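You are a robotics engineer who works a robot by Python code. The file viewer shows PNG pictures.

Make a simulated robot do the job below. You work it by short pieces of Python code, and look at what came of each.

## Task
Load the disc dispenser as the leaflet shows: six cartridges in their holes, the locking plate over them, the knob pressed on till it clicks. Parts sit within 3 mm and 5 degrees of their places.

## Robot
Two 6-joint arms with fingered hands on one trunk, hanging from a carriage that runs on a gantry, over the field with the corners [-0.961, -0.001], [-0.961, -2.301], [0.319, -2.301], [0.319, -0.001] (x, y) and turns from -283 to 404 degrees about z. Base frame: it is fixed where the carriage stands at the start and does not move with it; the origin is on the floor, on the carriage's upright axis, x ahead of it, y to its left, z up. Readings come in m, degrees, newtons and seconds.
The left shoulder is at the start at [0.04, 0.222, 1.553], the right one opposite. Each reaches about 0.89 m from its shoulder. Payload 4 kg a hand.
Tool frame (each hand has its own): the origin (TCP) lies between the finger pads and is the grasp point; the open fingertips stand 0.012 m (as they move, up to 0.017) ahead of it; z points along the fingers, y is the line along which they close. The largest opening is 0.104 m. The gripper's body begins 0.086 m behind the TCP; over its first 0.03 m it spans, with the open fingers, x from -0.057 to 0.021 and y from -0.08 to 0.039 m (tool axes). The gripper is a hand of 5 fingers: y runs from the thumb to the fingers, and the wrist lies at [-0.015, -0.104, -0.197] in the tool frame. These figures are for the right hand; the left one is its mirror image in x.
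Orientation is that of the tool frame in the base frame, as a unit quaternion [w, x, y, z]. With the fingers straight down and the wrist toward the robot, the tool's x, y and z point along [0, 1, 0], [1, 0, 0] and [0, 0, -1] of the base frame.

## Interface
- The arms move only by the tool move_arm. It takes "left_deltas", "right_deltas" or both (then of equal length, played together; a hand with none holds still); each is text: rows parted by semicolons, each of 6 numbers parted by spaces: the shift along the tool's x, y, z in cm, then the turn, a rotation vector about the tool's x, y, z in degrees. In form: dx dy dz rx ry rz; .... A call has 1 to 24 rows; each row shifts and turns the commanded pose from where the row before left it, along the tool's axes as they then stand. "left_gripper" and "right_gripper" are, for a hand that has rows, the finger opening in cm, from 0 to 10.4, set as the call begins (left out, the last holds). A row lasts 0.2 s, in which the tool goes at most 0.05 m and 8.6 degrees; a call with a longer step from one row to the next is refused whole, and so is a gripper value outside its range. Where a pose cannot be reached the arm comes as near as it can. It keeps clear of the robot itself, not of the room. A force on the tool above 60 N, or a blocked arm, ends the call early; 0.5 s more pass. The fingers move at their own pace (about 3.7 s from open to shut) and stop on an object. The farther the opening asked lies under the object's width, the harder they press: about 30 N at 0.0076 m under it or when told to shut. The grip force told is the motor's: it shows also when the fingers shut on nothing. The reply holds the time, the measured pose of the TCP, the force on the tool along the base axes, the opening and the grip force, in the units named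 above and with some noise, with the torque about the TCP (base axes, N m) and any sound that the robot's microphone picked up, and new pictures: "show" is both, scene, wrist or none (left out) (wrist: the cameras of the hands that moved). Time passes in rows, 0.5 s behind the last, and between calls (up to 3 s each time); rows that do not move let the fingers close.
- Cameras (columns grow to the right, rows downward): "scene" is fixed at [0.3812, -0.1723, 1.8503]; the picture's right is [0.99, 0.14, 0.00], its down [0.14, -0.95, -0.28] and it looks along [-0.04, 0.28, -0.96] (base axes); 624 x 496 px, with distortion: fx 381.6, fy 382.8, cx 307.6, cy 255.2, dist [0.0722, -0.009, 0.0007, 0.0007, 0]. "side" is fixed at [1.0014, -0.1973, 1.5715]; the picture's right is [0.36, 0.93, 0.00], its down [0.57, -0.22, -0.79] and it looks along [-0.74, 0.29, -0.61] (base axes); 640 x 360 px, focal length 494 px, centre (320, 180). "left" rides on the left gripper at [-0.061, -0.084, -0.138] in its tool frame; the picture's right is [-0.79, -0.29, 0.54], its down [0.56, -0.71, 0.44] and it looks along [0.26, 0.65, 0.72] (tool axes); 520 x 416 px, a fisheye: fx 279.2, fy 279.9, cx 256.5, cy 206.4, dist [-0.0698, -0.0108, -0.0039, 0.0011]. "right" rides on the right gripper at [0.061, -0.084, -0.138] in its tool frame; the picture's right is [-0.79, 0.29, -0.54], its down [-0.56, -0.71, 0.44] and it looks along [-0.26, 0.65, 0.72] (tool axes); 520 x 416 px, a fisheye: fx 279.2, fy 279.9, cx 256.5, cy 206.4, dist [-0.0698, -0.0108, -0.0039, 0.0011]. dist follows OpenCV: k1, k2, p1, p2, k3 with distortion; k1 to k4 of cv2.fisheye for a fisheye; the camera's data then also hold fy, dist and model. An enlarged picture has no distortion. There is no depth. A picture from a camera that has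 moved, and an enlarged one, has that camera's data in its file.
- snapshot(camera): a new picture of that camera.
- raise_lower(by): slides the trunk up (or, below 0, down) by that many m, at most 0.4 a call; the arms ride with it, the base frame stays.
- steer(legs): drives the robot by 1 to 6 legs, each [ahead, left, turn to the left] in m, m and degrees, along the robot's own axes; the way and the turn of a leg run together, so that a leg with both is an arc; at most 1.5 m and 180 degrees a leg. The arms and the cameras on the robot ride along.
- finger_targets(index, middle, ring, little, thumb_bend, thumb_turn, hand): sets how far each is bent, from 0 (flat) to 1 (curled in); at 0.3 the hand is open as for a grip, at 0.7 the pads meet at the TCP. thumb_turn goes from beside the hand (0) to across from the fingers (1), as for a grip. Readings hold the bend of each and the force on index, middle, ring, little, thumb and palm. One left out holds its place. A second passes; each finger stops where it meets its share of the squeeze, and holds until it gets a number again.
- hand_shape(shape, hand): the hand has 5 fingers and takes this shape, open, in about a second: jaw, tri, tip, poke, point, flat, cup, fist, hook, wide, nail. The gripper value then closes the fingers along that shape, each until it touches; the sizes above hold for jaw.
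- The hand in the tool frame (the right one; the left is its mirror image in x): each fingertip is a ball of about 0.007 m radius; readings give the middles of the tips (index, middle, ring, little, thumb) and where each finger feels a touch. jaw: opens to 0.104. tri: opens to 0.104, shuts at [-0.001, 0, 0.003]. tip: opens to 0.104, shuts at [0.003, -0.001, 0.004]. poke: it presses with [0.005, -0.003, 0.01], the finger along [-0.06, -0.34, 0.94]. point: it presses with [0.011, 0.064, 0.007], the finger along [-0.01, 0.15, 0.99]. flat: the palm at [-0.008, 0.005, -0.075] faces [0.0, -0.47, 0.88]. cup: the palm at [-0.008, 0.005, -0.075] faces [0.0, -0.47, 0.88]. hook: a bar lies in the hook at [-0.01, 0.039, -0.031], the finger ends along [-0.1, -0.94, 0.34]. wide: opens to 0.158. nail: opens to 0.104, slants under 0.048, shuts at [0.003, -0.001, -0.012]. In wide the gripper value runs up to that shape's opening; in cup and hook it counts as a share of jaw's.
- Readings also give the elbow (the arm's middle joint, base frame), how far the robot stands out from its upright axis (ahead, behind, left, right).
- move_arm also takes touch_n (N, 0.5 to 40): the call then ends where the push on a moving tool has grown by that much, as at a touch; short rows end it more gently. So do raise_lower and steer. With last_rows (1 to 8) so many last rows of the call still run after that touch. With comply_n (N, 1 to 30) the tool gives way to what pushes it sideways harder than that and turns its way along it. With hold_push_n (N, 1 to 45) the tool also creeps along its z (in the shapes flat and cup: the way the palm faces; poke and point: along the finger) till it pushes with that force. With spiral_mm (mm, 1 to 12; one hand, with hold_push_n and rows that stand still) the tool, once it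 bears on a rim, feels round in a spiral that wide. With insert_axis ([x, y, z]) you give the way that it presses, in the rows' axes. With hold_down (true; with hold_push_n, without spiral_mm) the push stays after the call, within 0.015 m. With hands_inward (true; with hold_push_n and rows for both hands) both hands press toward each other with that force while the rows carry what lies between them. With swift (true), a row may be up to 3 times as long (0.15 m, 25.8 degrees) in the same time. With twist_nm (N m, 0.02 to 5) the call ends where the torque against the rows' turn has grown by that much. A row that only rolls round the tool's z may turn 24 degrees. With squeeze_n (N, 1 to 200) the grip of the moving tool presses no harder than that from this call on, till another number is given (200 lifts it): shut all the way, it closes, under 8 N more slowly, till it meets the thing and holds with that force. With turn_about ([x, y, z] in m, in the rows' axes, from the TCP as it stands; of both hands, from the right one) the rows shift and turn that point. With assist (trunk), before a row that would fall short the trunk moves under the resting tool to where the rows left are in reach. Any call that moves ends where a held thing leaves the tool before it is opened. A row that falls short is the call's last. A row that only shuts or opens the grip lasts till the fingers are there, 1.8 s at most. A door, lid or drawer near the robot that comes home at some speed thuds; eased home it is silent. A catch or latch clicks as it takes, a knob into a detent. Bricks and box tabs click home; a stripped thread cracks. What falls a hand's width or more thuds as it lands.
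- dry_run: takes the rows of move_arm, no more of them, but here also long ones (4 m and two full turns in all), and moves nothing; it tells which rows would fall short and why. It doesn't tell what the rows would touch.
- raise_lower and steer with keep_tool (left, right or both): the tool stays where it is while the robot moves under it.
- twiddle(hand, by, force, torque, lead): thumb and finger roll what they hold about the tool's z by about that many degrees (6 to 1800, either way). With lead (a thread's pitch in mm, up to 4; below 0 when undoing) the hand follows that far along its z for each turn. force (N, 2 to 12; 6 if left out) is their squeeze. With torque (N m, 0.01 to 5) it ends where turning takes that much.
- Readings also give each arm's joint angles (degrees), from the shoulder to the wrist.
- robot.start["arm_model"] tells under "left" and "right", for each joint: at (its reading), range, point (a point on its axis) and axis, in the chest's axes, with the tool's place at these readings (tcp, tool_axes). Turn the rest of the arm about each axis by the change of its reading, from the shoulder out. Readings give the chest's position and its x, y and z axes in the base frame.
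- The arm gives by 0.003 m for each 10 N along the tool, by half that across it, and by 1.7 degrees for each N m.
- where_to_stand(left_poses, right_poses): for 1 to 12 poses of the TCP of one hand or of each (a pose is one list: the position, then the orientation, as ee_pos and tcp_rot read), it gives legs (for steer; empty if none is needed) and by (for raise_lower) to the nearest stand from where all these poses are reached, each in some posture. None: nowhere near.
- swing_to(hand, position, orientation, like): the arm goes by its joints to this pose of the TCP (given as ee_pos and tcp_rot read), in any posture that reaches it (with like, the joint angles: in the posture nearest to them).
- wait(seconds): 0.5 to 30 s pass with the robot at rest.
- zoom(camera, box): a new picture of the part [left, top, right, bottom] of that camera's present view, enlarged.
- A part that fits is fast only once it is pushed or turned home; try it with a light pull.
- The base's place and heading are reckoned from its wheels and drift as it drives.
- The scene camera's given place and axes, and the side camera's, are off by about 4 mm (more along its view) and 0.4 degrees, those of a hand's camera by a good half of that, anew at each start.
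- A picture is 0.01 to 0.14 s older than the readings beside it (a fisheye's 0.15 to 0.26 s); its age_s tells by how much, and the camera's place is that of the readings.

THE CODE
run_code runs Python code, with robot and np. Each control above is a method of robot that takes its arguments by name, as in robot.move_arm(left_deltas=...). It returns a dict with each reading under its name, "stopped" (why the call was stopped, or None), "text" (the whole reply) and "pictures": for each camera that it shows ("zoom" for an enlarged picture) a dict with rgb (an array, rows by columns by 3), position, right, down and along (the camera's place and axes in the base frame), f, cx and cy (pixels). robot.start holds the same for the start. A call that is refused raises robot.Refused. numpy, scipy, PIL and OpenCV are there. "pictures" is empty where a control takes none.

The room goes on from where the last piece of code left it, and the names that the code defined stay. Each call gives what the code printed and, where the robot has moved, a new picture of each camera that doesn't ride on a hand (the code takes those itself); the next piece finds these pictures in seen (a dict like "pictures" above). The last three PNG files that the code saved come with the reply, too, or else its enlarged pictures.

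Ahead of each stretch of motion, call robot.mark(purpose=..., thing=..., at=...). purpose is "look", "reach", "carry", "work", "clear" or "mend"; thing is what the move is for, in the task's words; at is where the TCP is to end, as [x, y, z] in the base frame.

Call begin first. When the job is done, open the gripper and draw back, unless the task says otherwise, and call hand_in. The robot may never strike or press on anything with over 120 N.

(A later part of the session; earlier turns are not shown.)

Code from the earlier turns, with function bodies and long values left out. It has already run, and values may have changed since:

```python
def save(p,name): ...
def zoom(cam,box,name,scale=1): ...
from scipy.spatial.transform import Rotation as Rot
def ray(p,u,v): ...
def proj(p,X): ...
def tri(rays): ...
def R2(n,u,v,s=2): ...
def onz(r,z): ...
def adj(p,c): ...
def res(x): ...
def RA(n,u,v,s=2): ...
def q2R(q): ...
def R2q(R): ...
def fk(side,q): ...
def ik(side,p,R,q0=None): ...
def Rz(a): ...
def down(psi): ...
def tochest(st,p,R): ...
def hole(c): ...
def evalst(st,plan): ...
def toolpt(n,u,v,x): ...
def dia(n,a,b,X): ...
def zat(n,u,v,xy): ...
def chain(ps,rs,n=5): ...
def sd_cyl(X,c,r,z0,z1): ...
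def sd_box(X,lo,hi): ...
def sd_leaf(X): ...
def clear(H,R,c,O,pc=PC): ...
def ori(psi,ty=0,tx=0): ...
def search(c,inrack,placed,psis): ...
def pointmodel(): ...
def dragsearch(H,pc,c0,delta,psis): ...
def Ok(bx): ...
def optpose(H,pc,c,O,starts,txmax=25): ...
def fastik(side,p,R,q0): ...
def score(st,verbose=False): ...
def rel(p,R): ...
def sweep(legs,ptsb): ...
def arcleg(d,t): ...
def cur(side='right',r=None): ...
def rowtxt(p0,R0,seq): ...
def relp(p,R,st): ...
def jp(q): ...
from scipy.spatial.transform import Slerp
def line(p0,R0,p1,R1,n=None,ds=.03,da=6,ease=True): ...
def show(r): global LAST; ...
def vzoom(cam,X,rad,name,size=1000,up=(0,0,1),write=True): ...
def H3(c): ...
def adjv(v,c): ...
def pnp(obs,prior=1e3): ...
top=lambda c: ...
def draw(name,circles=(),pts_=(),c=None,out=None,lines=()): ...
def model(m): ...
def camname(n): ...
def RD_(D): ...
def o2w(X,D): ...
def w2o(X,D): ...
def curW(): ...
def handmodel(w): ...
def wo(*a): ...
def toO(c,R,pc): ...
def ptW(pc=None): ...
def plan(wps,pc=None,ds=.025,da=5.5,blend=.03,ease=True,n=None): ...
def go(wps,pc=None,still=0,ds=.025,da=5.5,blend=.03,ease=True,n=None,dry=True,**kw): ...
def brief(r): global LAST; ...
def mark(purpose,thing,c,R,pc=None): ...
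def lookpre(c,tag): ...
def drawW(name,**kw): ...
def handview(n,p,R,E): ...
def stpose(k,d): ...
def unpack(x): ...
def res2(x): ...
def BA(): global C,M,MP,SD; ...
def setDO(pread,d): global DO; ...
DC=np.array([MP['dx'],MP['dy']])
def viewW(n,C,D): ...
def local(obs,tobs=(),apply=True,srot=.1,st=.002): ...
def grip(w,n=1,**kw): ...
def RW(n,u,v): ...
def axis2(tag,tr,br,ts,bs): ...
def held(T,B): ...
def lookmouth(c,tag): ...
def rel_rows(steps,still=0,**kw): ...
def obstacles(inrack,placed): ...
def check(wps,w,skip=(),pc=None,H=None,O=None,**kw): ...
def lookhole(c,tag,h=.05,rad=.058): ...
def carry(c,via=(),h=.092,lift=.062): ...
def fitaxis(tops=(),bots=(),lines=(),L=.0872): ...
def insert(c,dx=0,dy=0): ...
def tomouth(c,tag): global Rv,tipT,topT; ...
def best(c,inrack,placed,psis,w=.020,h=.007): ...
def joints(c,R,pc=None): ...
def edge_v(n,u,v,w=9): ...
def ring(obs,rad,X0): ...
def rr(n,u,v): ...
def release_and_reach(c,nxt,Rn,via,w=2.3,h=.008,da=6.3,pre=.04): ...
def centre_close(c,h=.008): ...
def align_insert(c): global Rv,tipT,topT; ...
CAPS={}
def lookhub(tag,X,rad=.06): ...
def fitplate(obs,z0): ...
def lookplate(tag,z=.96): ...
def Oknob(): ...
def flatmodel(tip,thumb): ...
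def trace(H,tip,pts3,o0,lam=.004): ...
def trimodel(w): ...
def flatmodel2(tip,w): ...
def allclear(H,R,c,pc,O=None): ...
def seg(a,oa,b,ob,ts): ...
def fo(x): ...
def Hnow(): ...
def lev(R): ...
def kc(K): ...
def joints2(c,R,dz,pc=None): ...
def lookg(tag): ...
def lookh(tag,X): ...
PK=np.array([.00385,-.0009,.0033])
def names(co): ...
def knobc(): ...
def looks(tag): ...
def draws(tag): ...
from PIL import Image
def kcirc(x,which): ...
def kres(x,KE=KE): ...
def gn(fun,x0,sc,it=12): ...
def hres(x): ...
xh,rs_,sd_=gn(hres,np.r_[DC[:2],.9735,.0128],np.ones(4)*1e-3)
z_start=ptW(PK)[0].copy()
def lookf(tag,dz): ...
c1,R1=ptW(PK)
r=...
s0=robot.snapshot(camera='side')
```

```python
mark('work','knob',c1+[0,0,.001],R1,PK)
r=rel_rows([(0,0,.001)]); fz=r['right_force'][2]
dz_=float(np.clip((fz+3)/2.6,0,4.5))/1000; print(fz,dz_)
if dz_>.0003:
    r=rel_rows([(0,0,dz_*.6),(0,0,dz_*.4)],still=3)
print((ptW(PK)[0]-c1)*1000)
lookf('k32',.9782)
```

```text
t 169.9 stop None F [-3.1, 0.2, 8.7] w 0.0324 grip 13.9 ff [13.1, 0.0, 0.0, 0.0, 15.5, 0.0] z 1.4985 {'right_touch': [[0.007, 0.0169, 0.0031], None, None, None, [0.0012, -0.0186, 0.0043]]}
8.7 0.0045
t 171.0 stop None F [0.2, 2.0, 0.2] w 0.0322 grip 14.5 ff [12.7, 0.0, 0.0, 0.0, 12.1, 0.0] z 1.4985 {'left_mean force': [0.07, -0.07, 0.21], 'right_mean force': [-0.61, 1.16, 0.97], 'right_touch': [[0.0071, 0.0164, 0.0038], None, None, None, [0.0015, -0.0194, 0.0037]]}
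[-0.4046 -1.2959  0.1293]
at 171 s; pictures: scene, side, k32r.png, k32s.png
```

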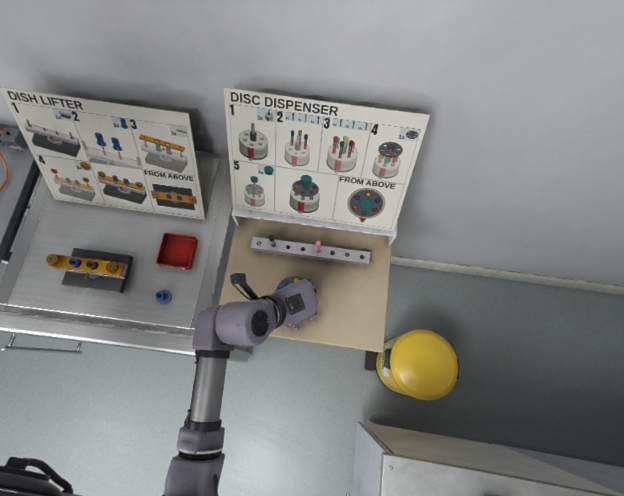

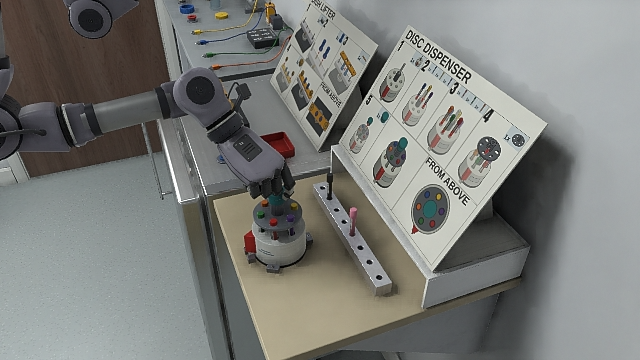

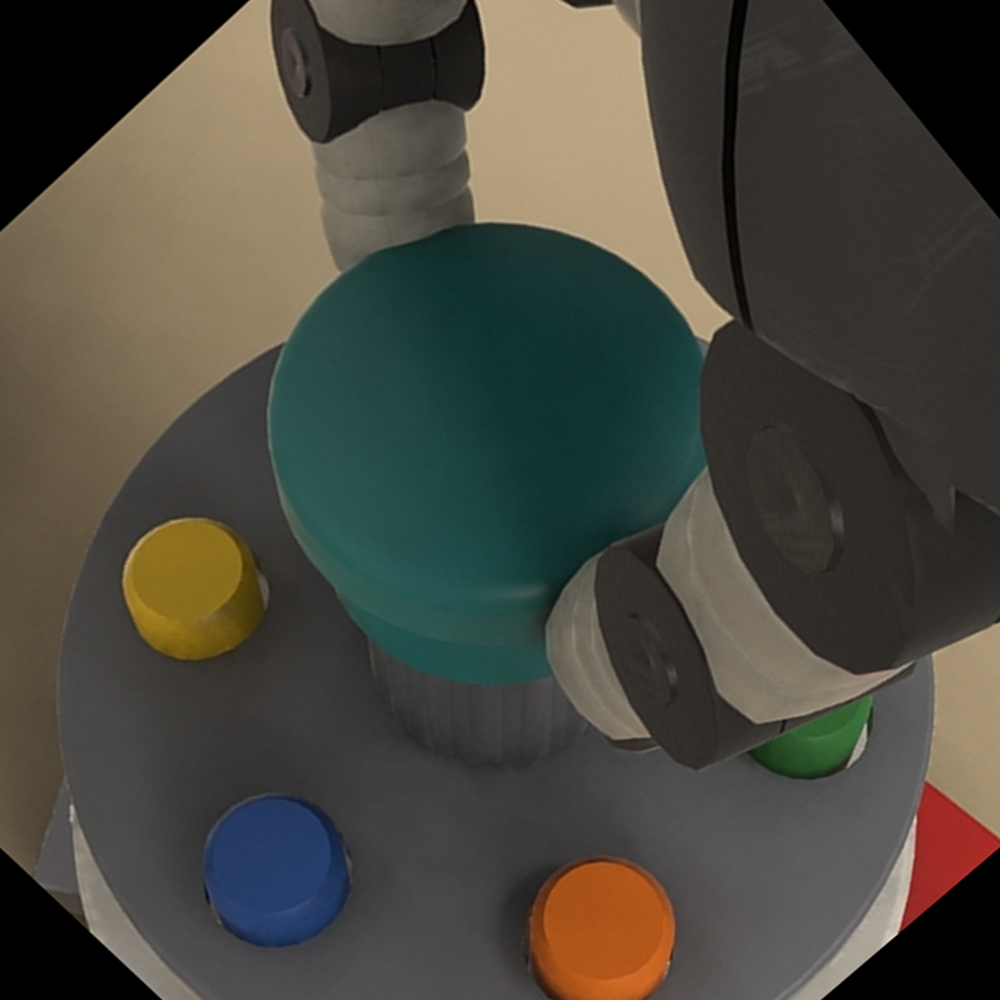

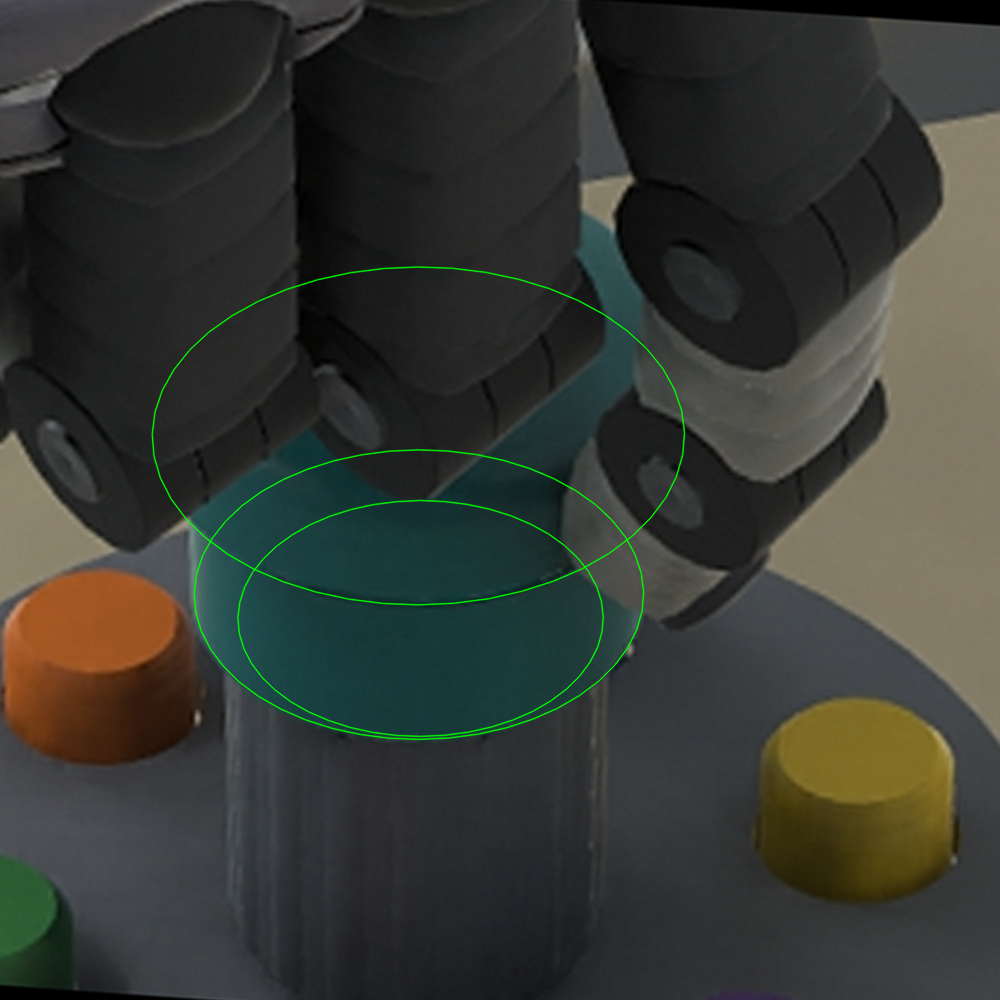

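```python
r=rel_rows([(0,0,.0012),(0,0,.001)],still=3)
print((ptW(PK)[0]-c1)*1000)
lookf('k33',.9782)
```

```text
t 172.1 stop None F [0.8, 0.5, -5.5] w 0.0319 grip 13.8 ff [11.7, 0.0, 0.1, 0.1, 11.2, 0.0] z 1.4985 {'left_mean force': [-0.19, -0.17, 0.11], 'right_mean force': [0.0, 0.98, -4.27], 'right_touch': [[0.0067, 0.0164, 0.0053], None, None, None, [0.0015, -0.0189, 0.0043]]}
[-0.8919 -2.0937  1.1259]
at 172 s; pictures: scene, side, k33r.png, k33s.png
```

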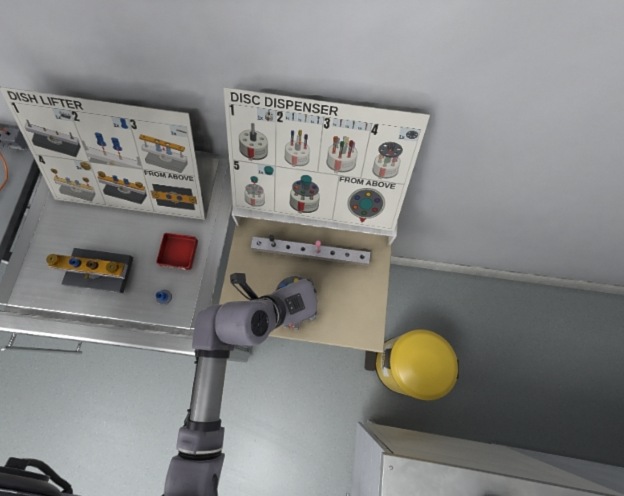

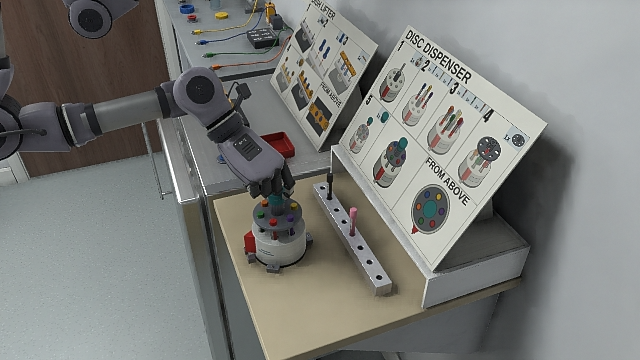

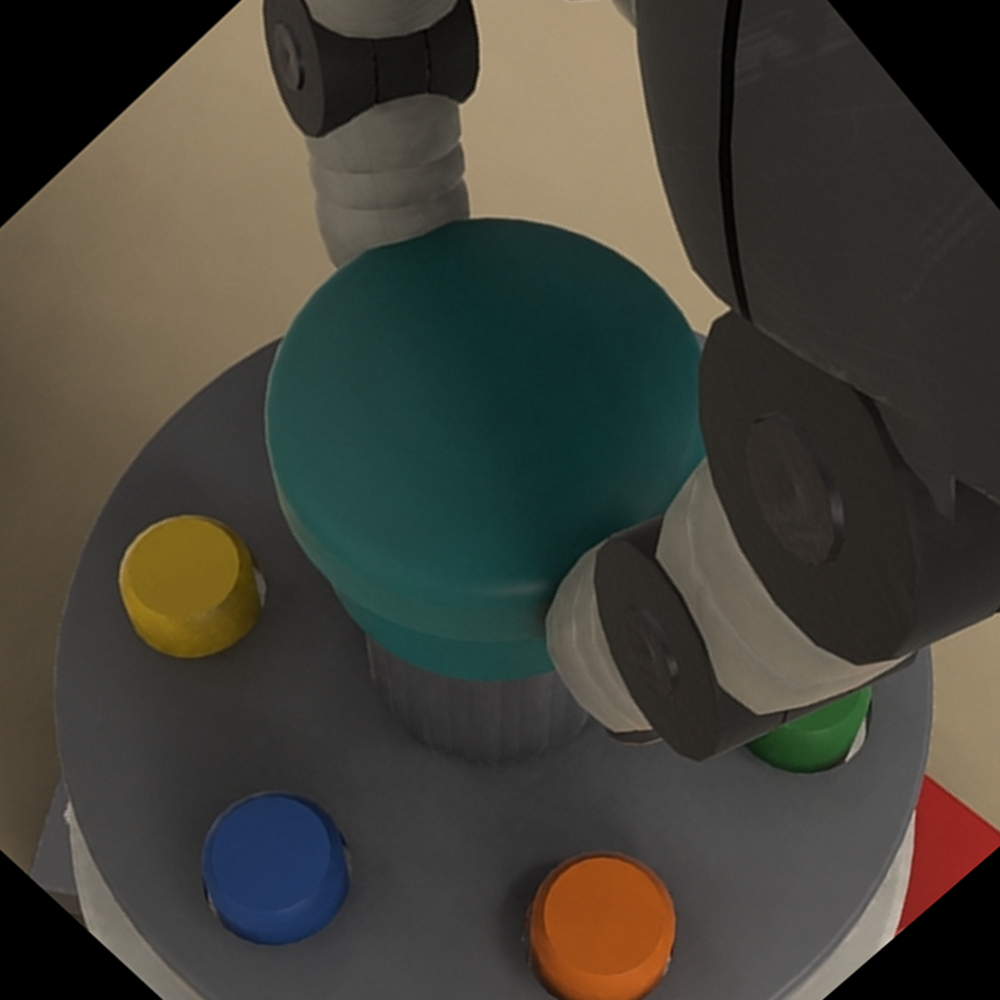

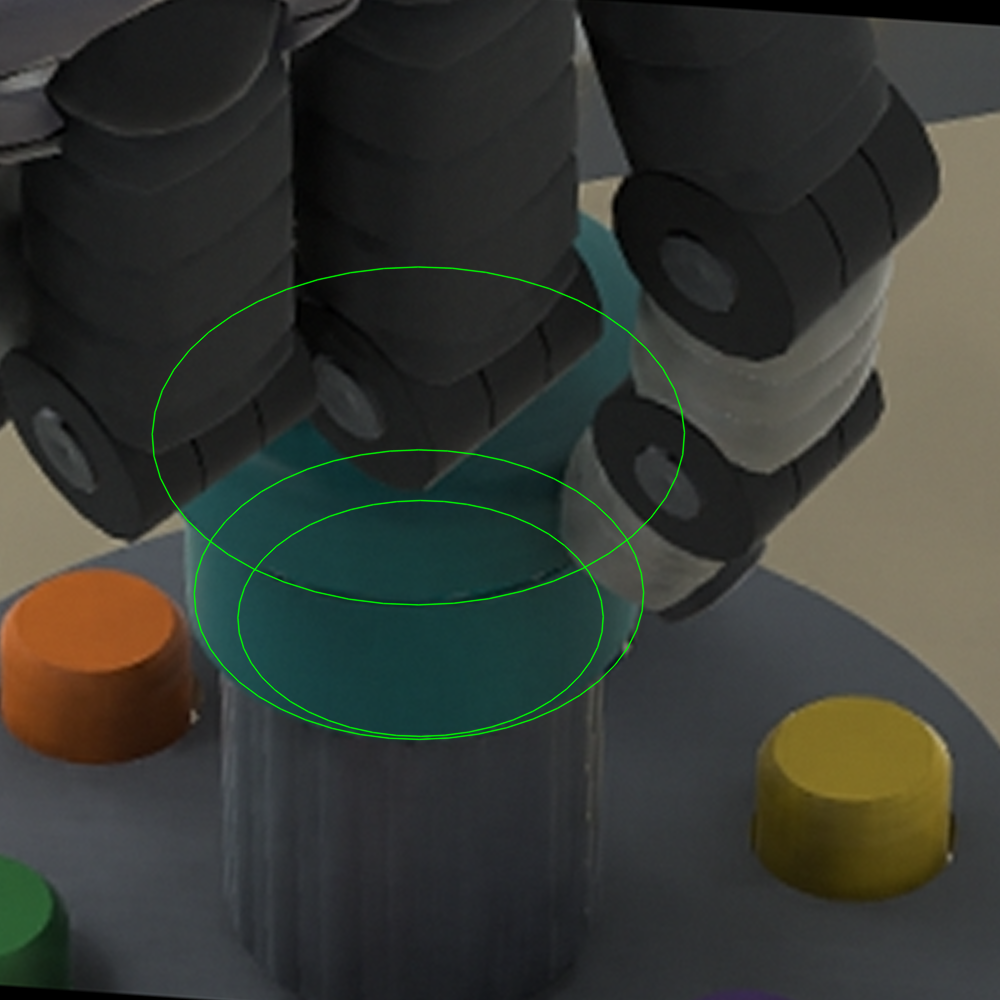

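```python
c2,R2_=ptW(PK)
cF=np.array([.205,-.025,1.105]); print(joints(cF,R2_,PK))
Ps=[c2+[0,0,-.0018]]*3+[c2+[0,0,.003],c2+[0,0,.016],c2+[-.004,0,.035],c2+[-.016,-.001,.056],c2+[-.036,-.003,.075],c2+[-.061,-.006,.090],c2+[-.086,-.008,.101],cF+[.01,.001,-.003],cF]
txt=rowtxt(*cur(),[toO(c,R2_,PK) for c in Ps]); print(txt.replace('; ','\n'))
cl=[allclear(handmodel(.07),R2_,c,PK)[:1] for c in Ps]; print(cl)
d=robot.dry_run(right_deltas=txt); print(d['text'])
if 'short' not in d['text'] and all((not q) or q[0][0]>8 for q in cl):
    mark('clear','knob',cF,R2_,PK)
    r=robot.move_arm(right_deltas=txt,right_gripper=7.0); brief(r)
    vzoom('side',np.r_[DC[:2],.935],.095,'f1s'); vzoom('scene',np.array([.335,.14,.93]),.27,'f1c',up=(0,1,0),size=1200); vzoom('right',w2o(np.r_[DC[:2],.95],DO),.085,'f1r')
```

```text
(array([-15., -23., 131., -42., -79.,  44.]), np.float64(0.0))
-0.0348 0.0000 0.1766 0.0000 0.0000 0.0000
0.0000 0.0000 0.0000 0.0000 0.0000 0.0000
0.0000 0.0000 0.0000 0.0000 0.0000 0.0000
0.0928 -0.0001 -0.4710 0.0000 0.0000 0.0000
0.2512 -0.0002 -1.2755 0.0000 0.0000 0.0000
0.5631 -0.3469 -1.8255 0.0000 0.0000 0.0000
0.9087 -1.0899 -1.9612 0.0000 0.0000 0.0000
1.1771 -1.8329 -1.7044 0.0000 0.0000 0.0000
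1.2597 -2.3160 -1.2803 0.0000 0.0000 0.0000
1.2675 -2.2660 -0.8711 0.0000 0.0000 0.0000
1.0511 -2.1468 -0.3203 0.0000 0.0000 0.0000
0.4629 -0.9164 -0.2144 0.0000 0.0000 0.0000
[[], [], [], [], [], [], [], [], [], [], [], []]
right hand would fall short: row 11, 12 (row 11: the arm would meet the robot's body; short by 0.018 m and 0.0 degrees; the last pose is in reach with the trunk moved by 0.1 m; with assist the robot looks for a place from which the rows are in reach)
right fingertips at the last pose, as now bent (base frame): [[0.222, -0.011, 1.108], [0.216, -0.048, 1.167], [0.224, -0.064, 1.17], [0.23, -0.08, 1.172], [0.187, -0.039, 1.108]]
at 172 s; pictures: scene, side
```

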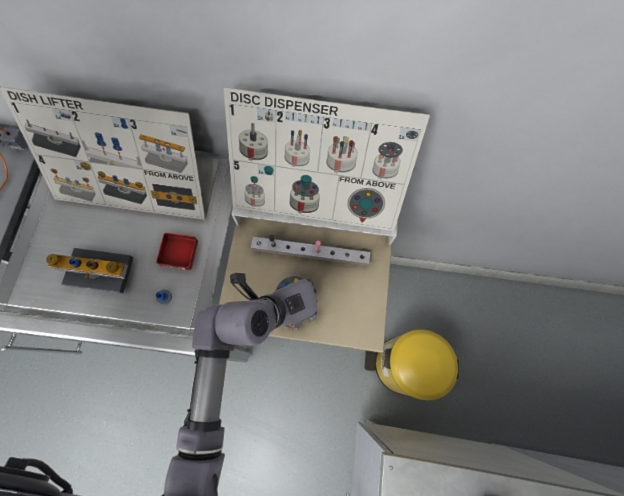

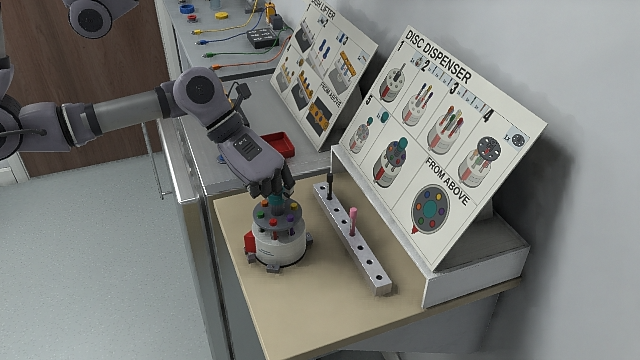

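```python
def retreat(cF,RF):
    sl_=Slerp([0,1],Rot.from_matrix([R2_,RF])); a_=c2+[0,0,.016]; b_=np.r_[c2[:2],(a_[2]+cF[2])/2+.02]
    seq=[(c2+[0,0,-.0018],R2_)]*3+[(c2+[0,0,.003],R2_),(a_,R2_)]
    for u_ in (.12,.27,.43,.59,.74,.87,.96,1): seq.append(((1-u_)**2*a_+2*u_*(1-u_)*b_+u_*u_*cF,sl_(u_).as_matrix()))
    return seq,rowtxt(*cur(),[toO(c,R,PK) for c,R in seq])
for cF,RF in [((.24,0.,1.135),R2_),((.24,-.01,1.135),ori(55,5,0)),((.23,.01,1.14),ori(60,3,0)),((.26,-.01,1.14),ori(45,8,0))]:
    seq,txt=retreat(np.array(cF),RF); print(cF,joints(np.array(cF),RF,PK),robot.dry_run(right_deltas=txt)['text'].split('\n')[0])
```

```text
(0.24, 0.0, 1.135) (array([ -7., -10., 132., -34., -92.,  47.]), np.float64(0.0)) every row is in reach
(0.24, -0.01, 1.135) (array([-10.,  -1., 138., -17., -94.,  29.]), np.float64(0.0)) every row is in reach
(0.23, 0.01, 1.14) (array([ -5.,  -3., 135., -17., -95.,  22.]), np.float64(0.0)) every row is in reach
(0.26, -0.01, 1.14) (array([-10.,   4., 138., -17., -95.,  42.]), np.float64(0.0)) every row is in reach
at 172 s; pictures: scene, side
```

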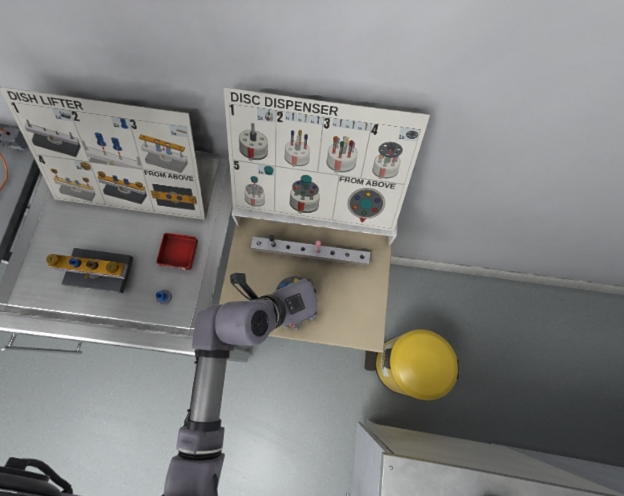

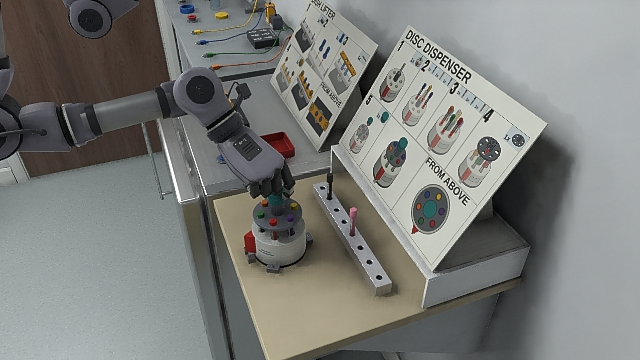

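```python
cF=np.array([.235,.005,1.135]); RF=ori(45,8,0)
seq,txt=retreat(cF,RF); d=robot.dry_run(right_deltas=txt); print(d['text'].split('\n')[0])
cl=[allclear(handmodel(.09),R,c,PK)[:1] for c,R in seq]; print(cl)
if 'short' not in d['text'] and all((not q) or q[0][0]>8 for q in cl):
    mark('clear','knob',cF,RF,PK)
    r=robot.move_arm(right_deltas=txt,right_gripper=9.0); brief(r)
    vzoom('side',np.r_[DC[:2],.935],.095,'f1s'); vzoom('scene',np.array([.335,.17,.95]),.28,'f1c',up=(0,1,0),size=1300); vzoom('right',w2o(np.r_[DC[:2],.95],DO),.085,'f1r')
```

```text
every row is in reach
[[], [], [], [], [], [], [], [], [], [], [], [], []]
t 175.2 stop None F [0.2, 0.4, 0.9] w 0.0903 grip 0.1 ff [0.1, 0.0, 0.1, 0.0, 0.0, 0.1] z 1.4985 {}
at 175 s; pictures: scene, side, f1s.png, f1c.png, f1r.png
```

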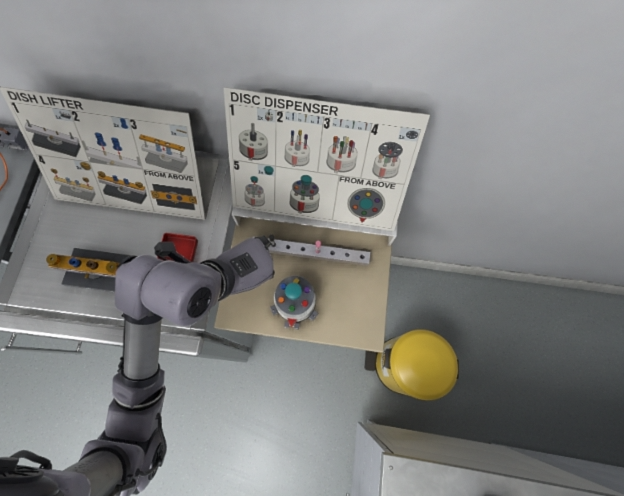

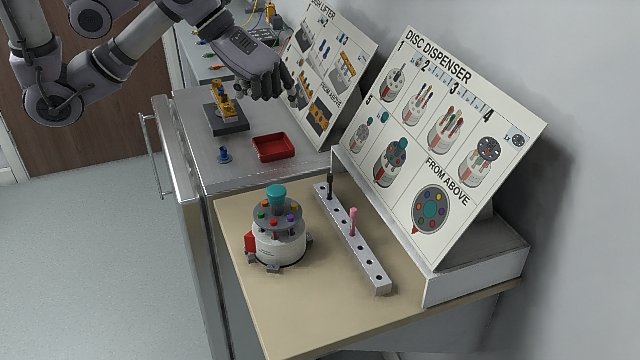

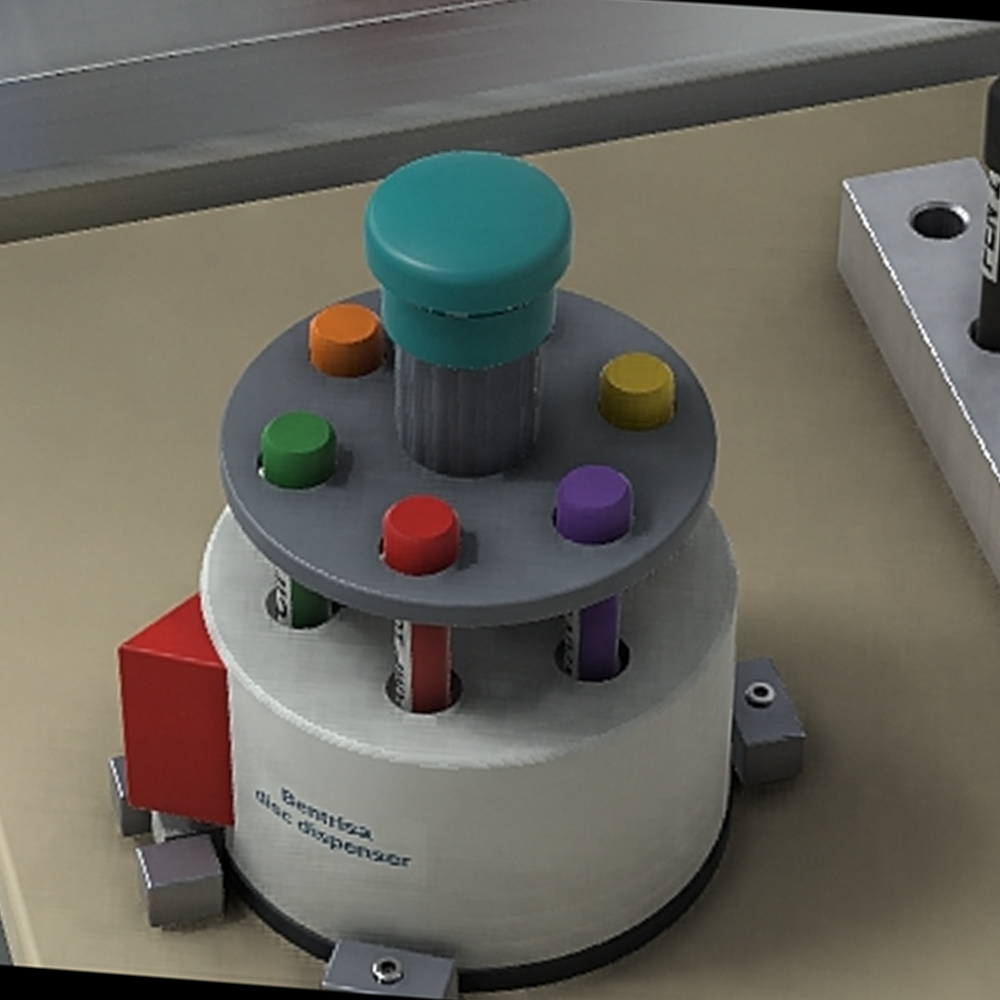

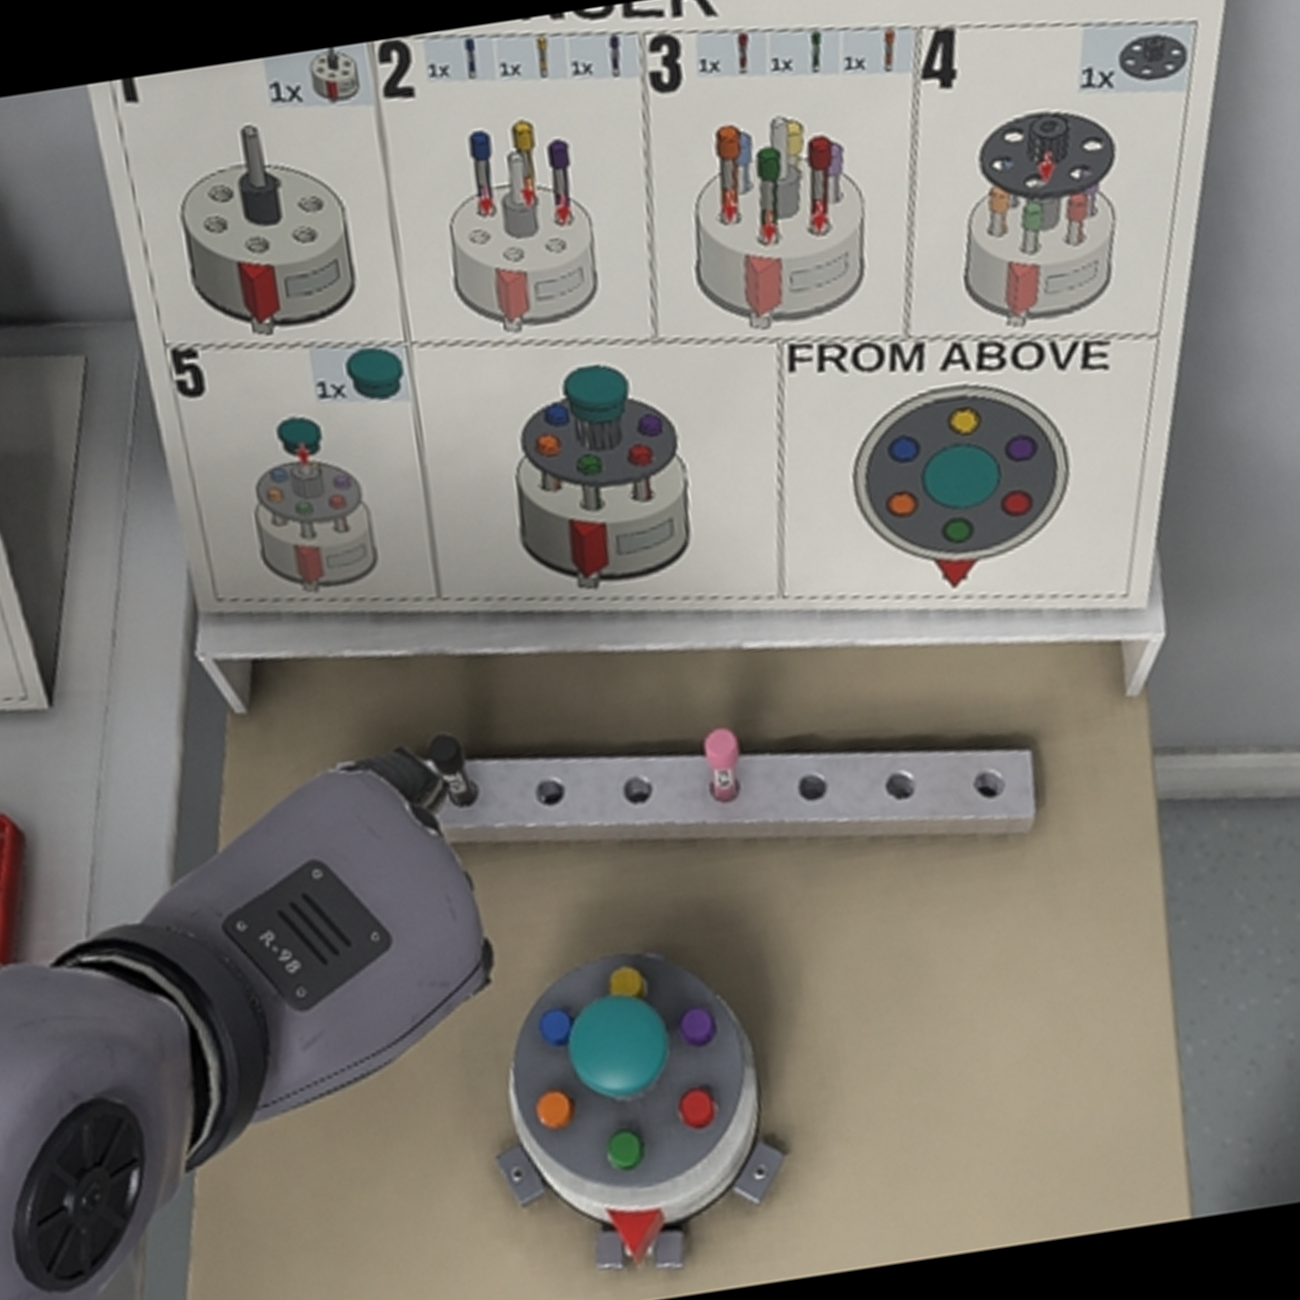

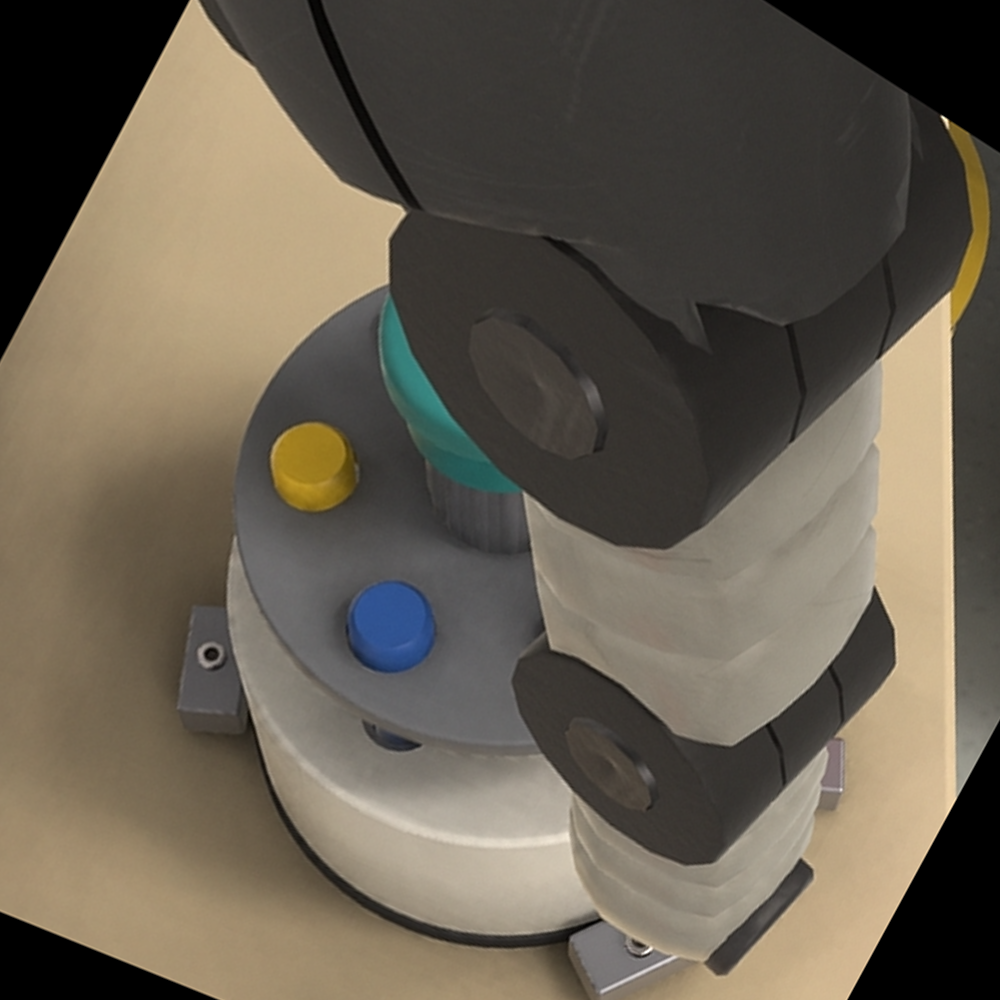

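```python
p_=robot.zoom(camera='scene',box=[280,170,328,218])['pictures']['zoom']; Image.fromarray(np.asarray(p_['rgb'])).resize((1000,1000),Image.BICUBIC).save('lf1.png')
p_=robot.zoom(camera='side',box=[360,130,422,192])['pictures']['zoom']; Image.fromarray(np.asarray(p_['rgb'])).resize((1000,1000),Image.BICUBIC).save('lf2.png')
vzoom('side',np.r_[DC[:2],.97],.06,'f2s')
b_=np.r_[.3217,-.0133,.9782]
drawW('f2s',circles=[(b_,.0159),(b_+[0,0,.0146],.01864),(b_+[0,0,.0218],.01864)]+[(v,.0055) for v in CAPS.values()])
```

```text
at 175 s; pictures: lf1.png, lf2.png, f2s.png
```

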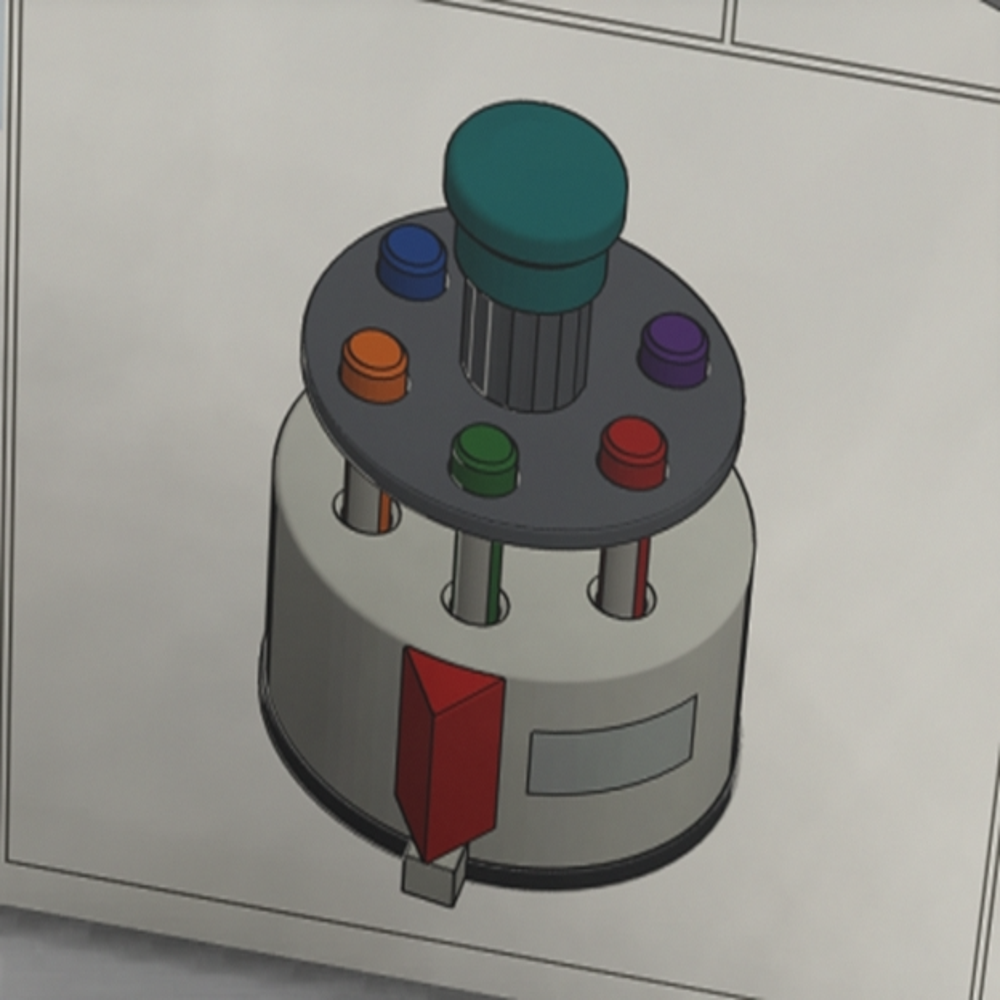

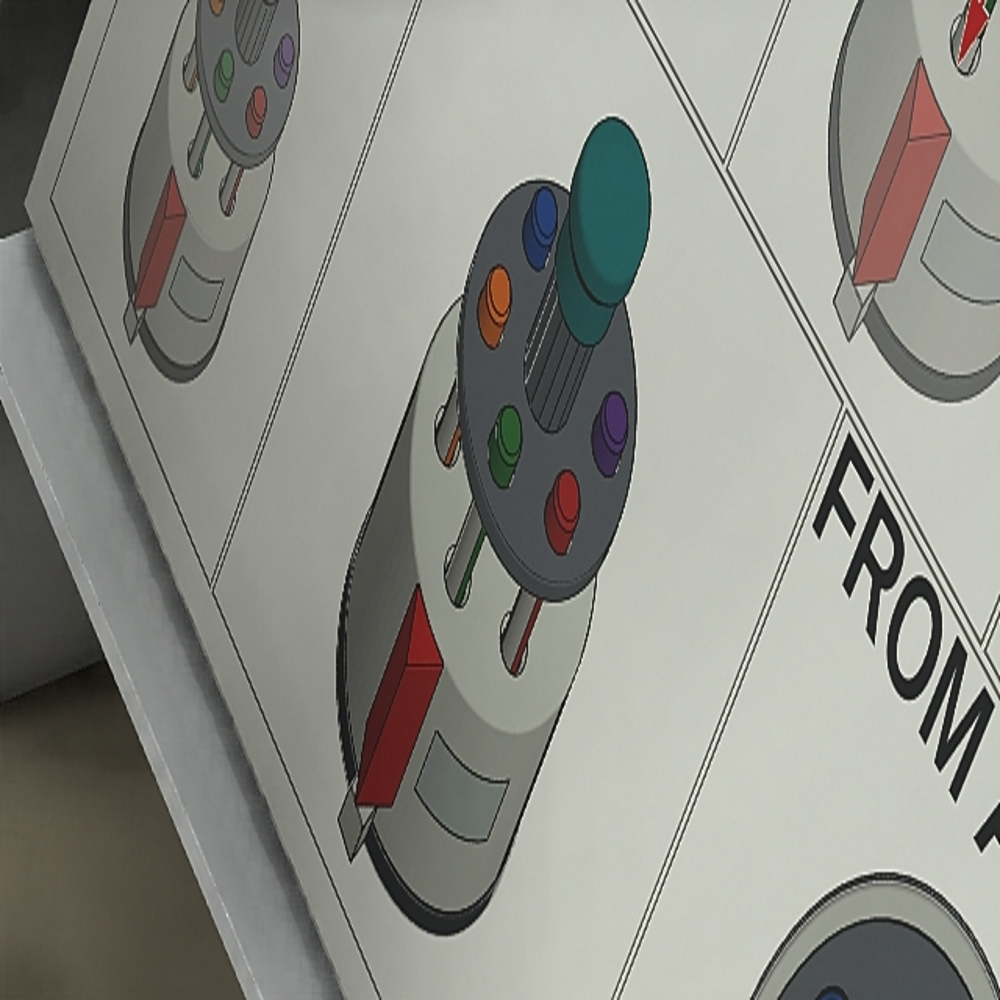

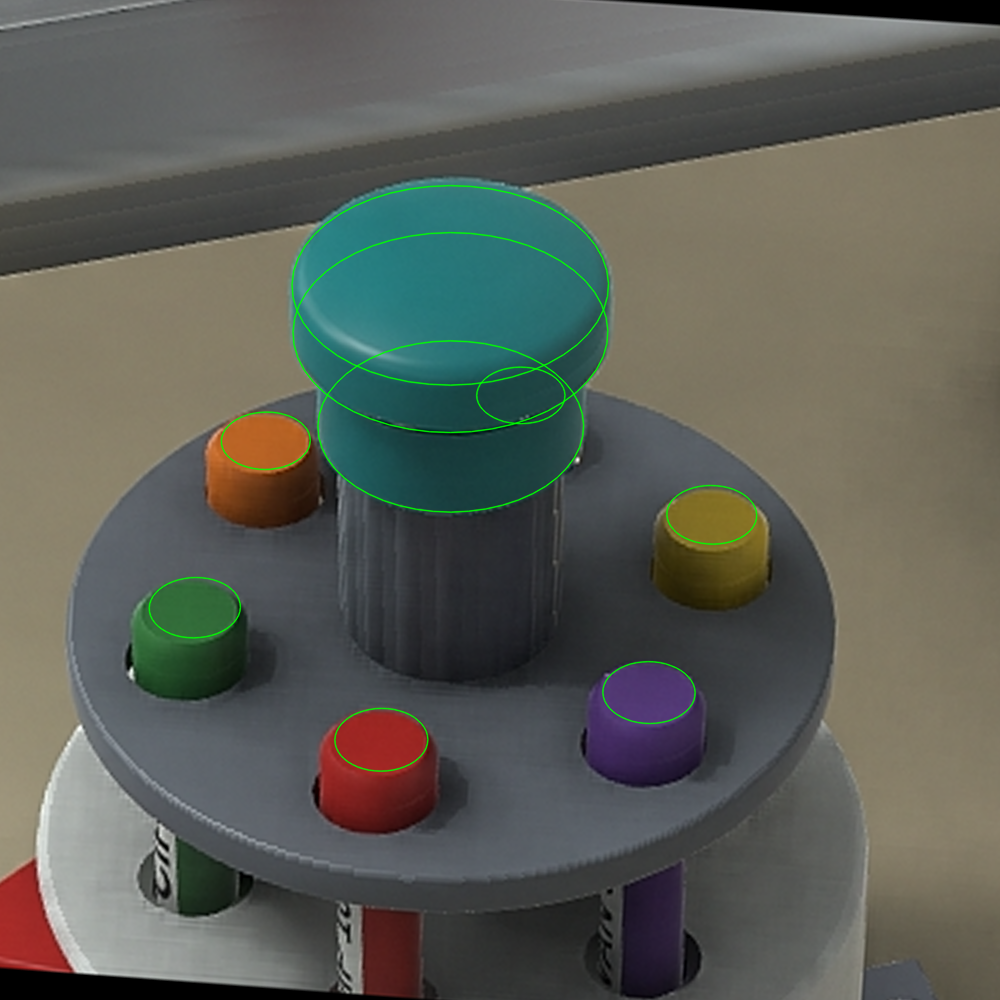

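Request:
hand_in()

```text
Handed in.
```

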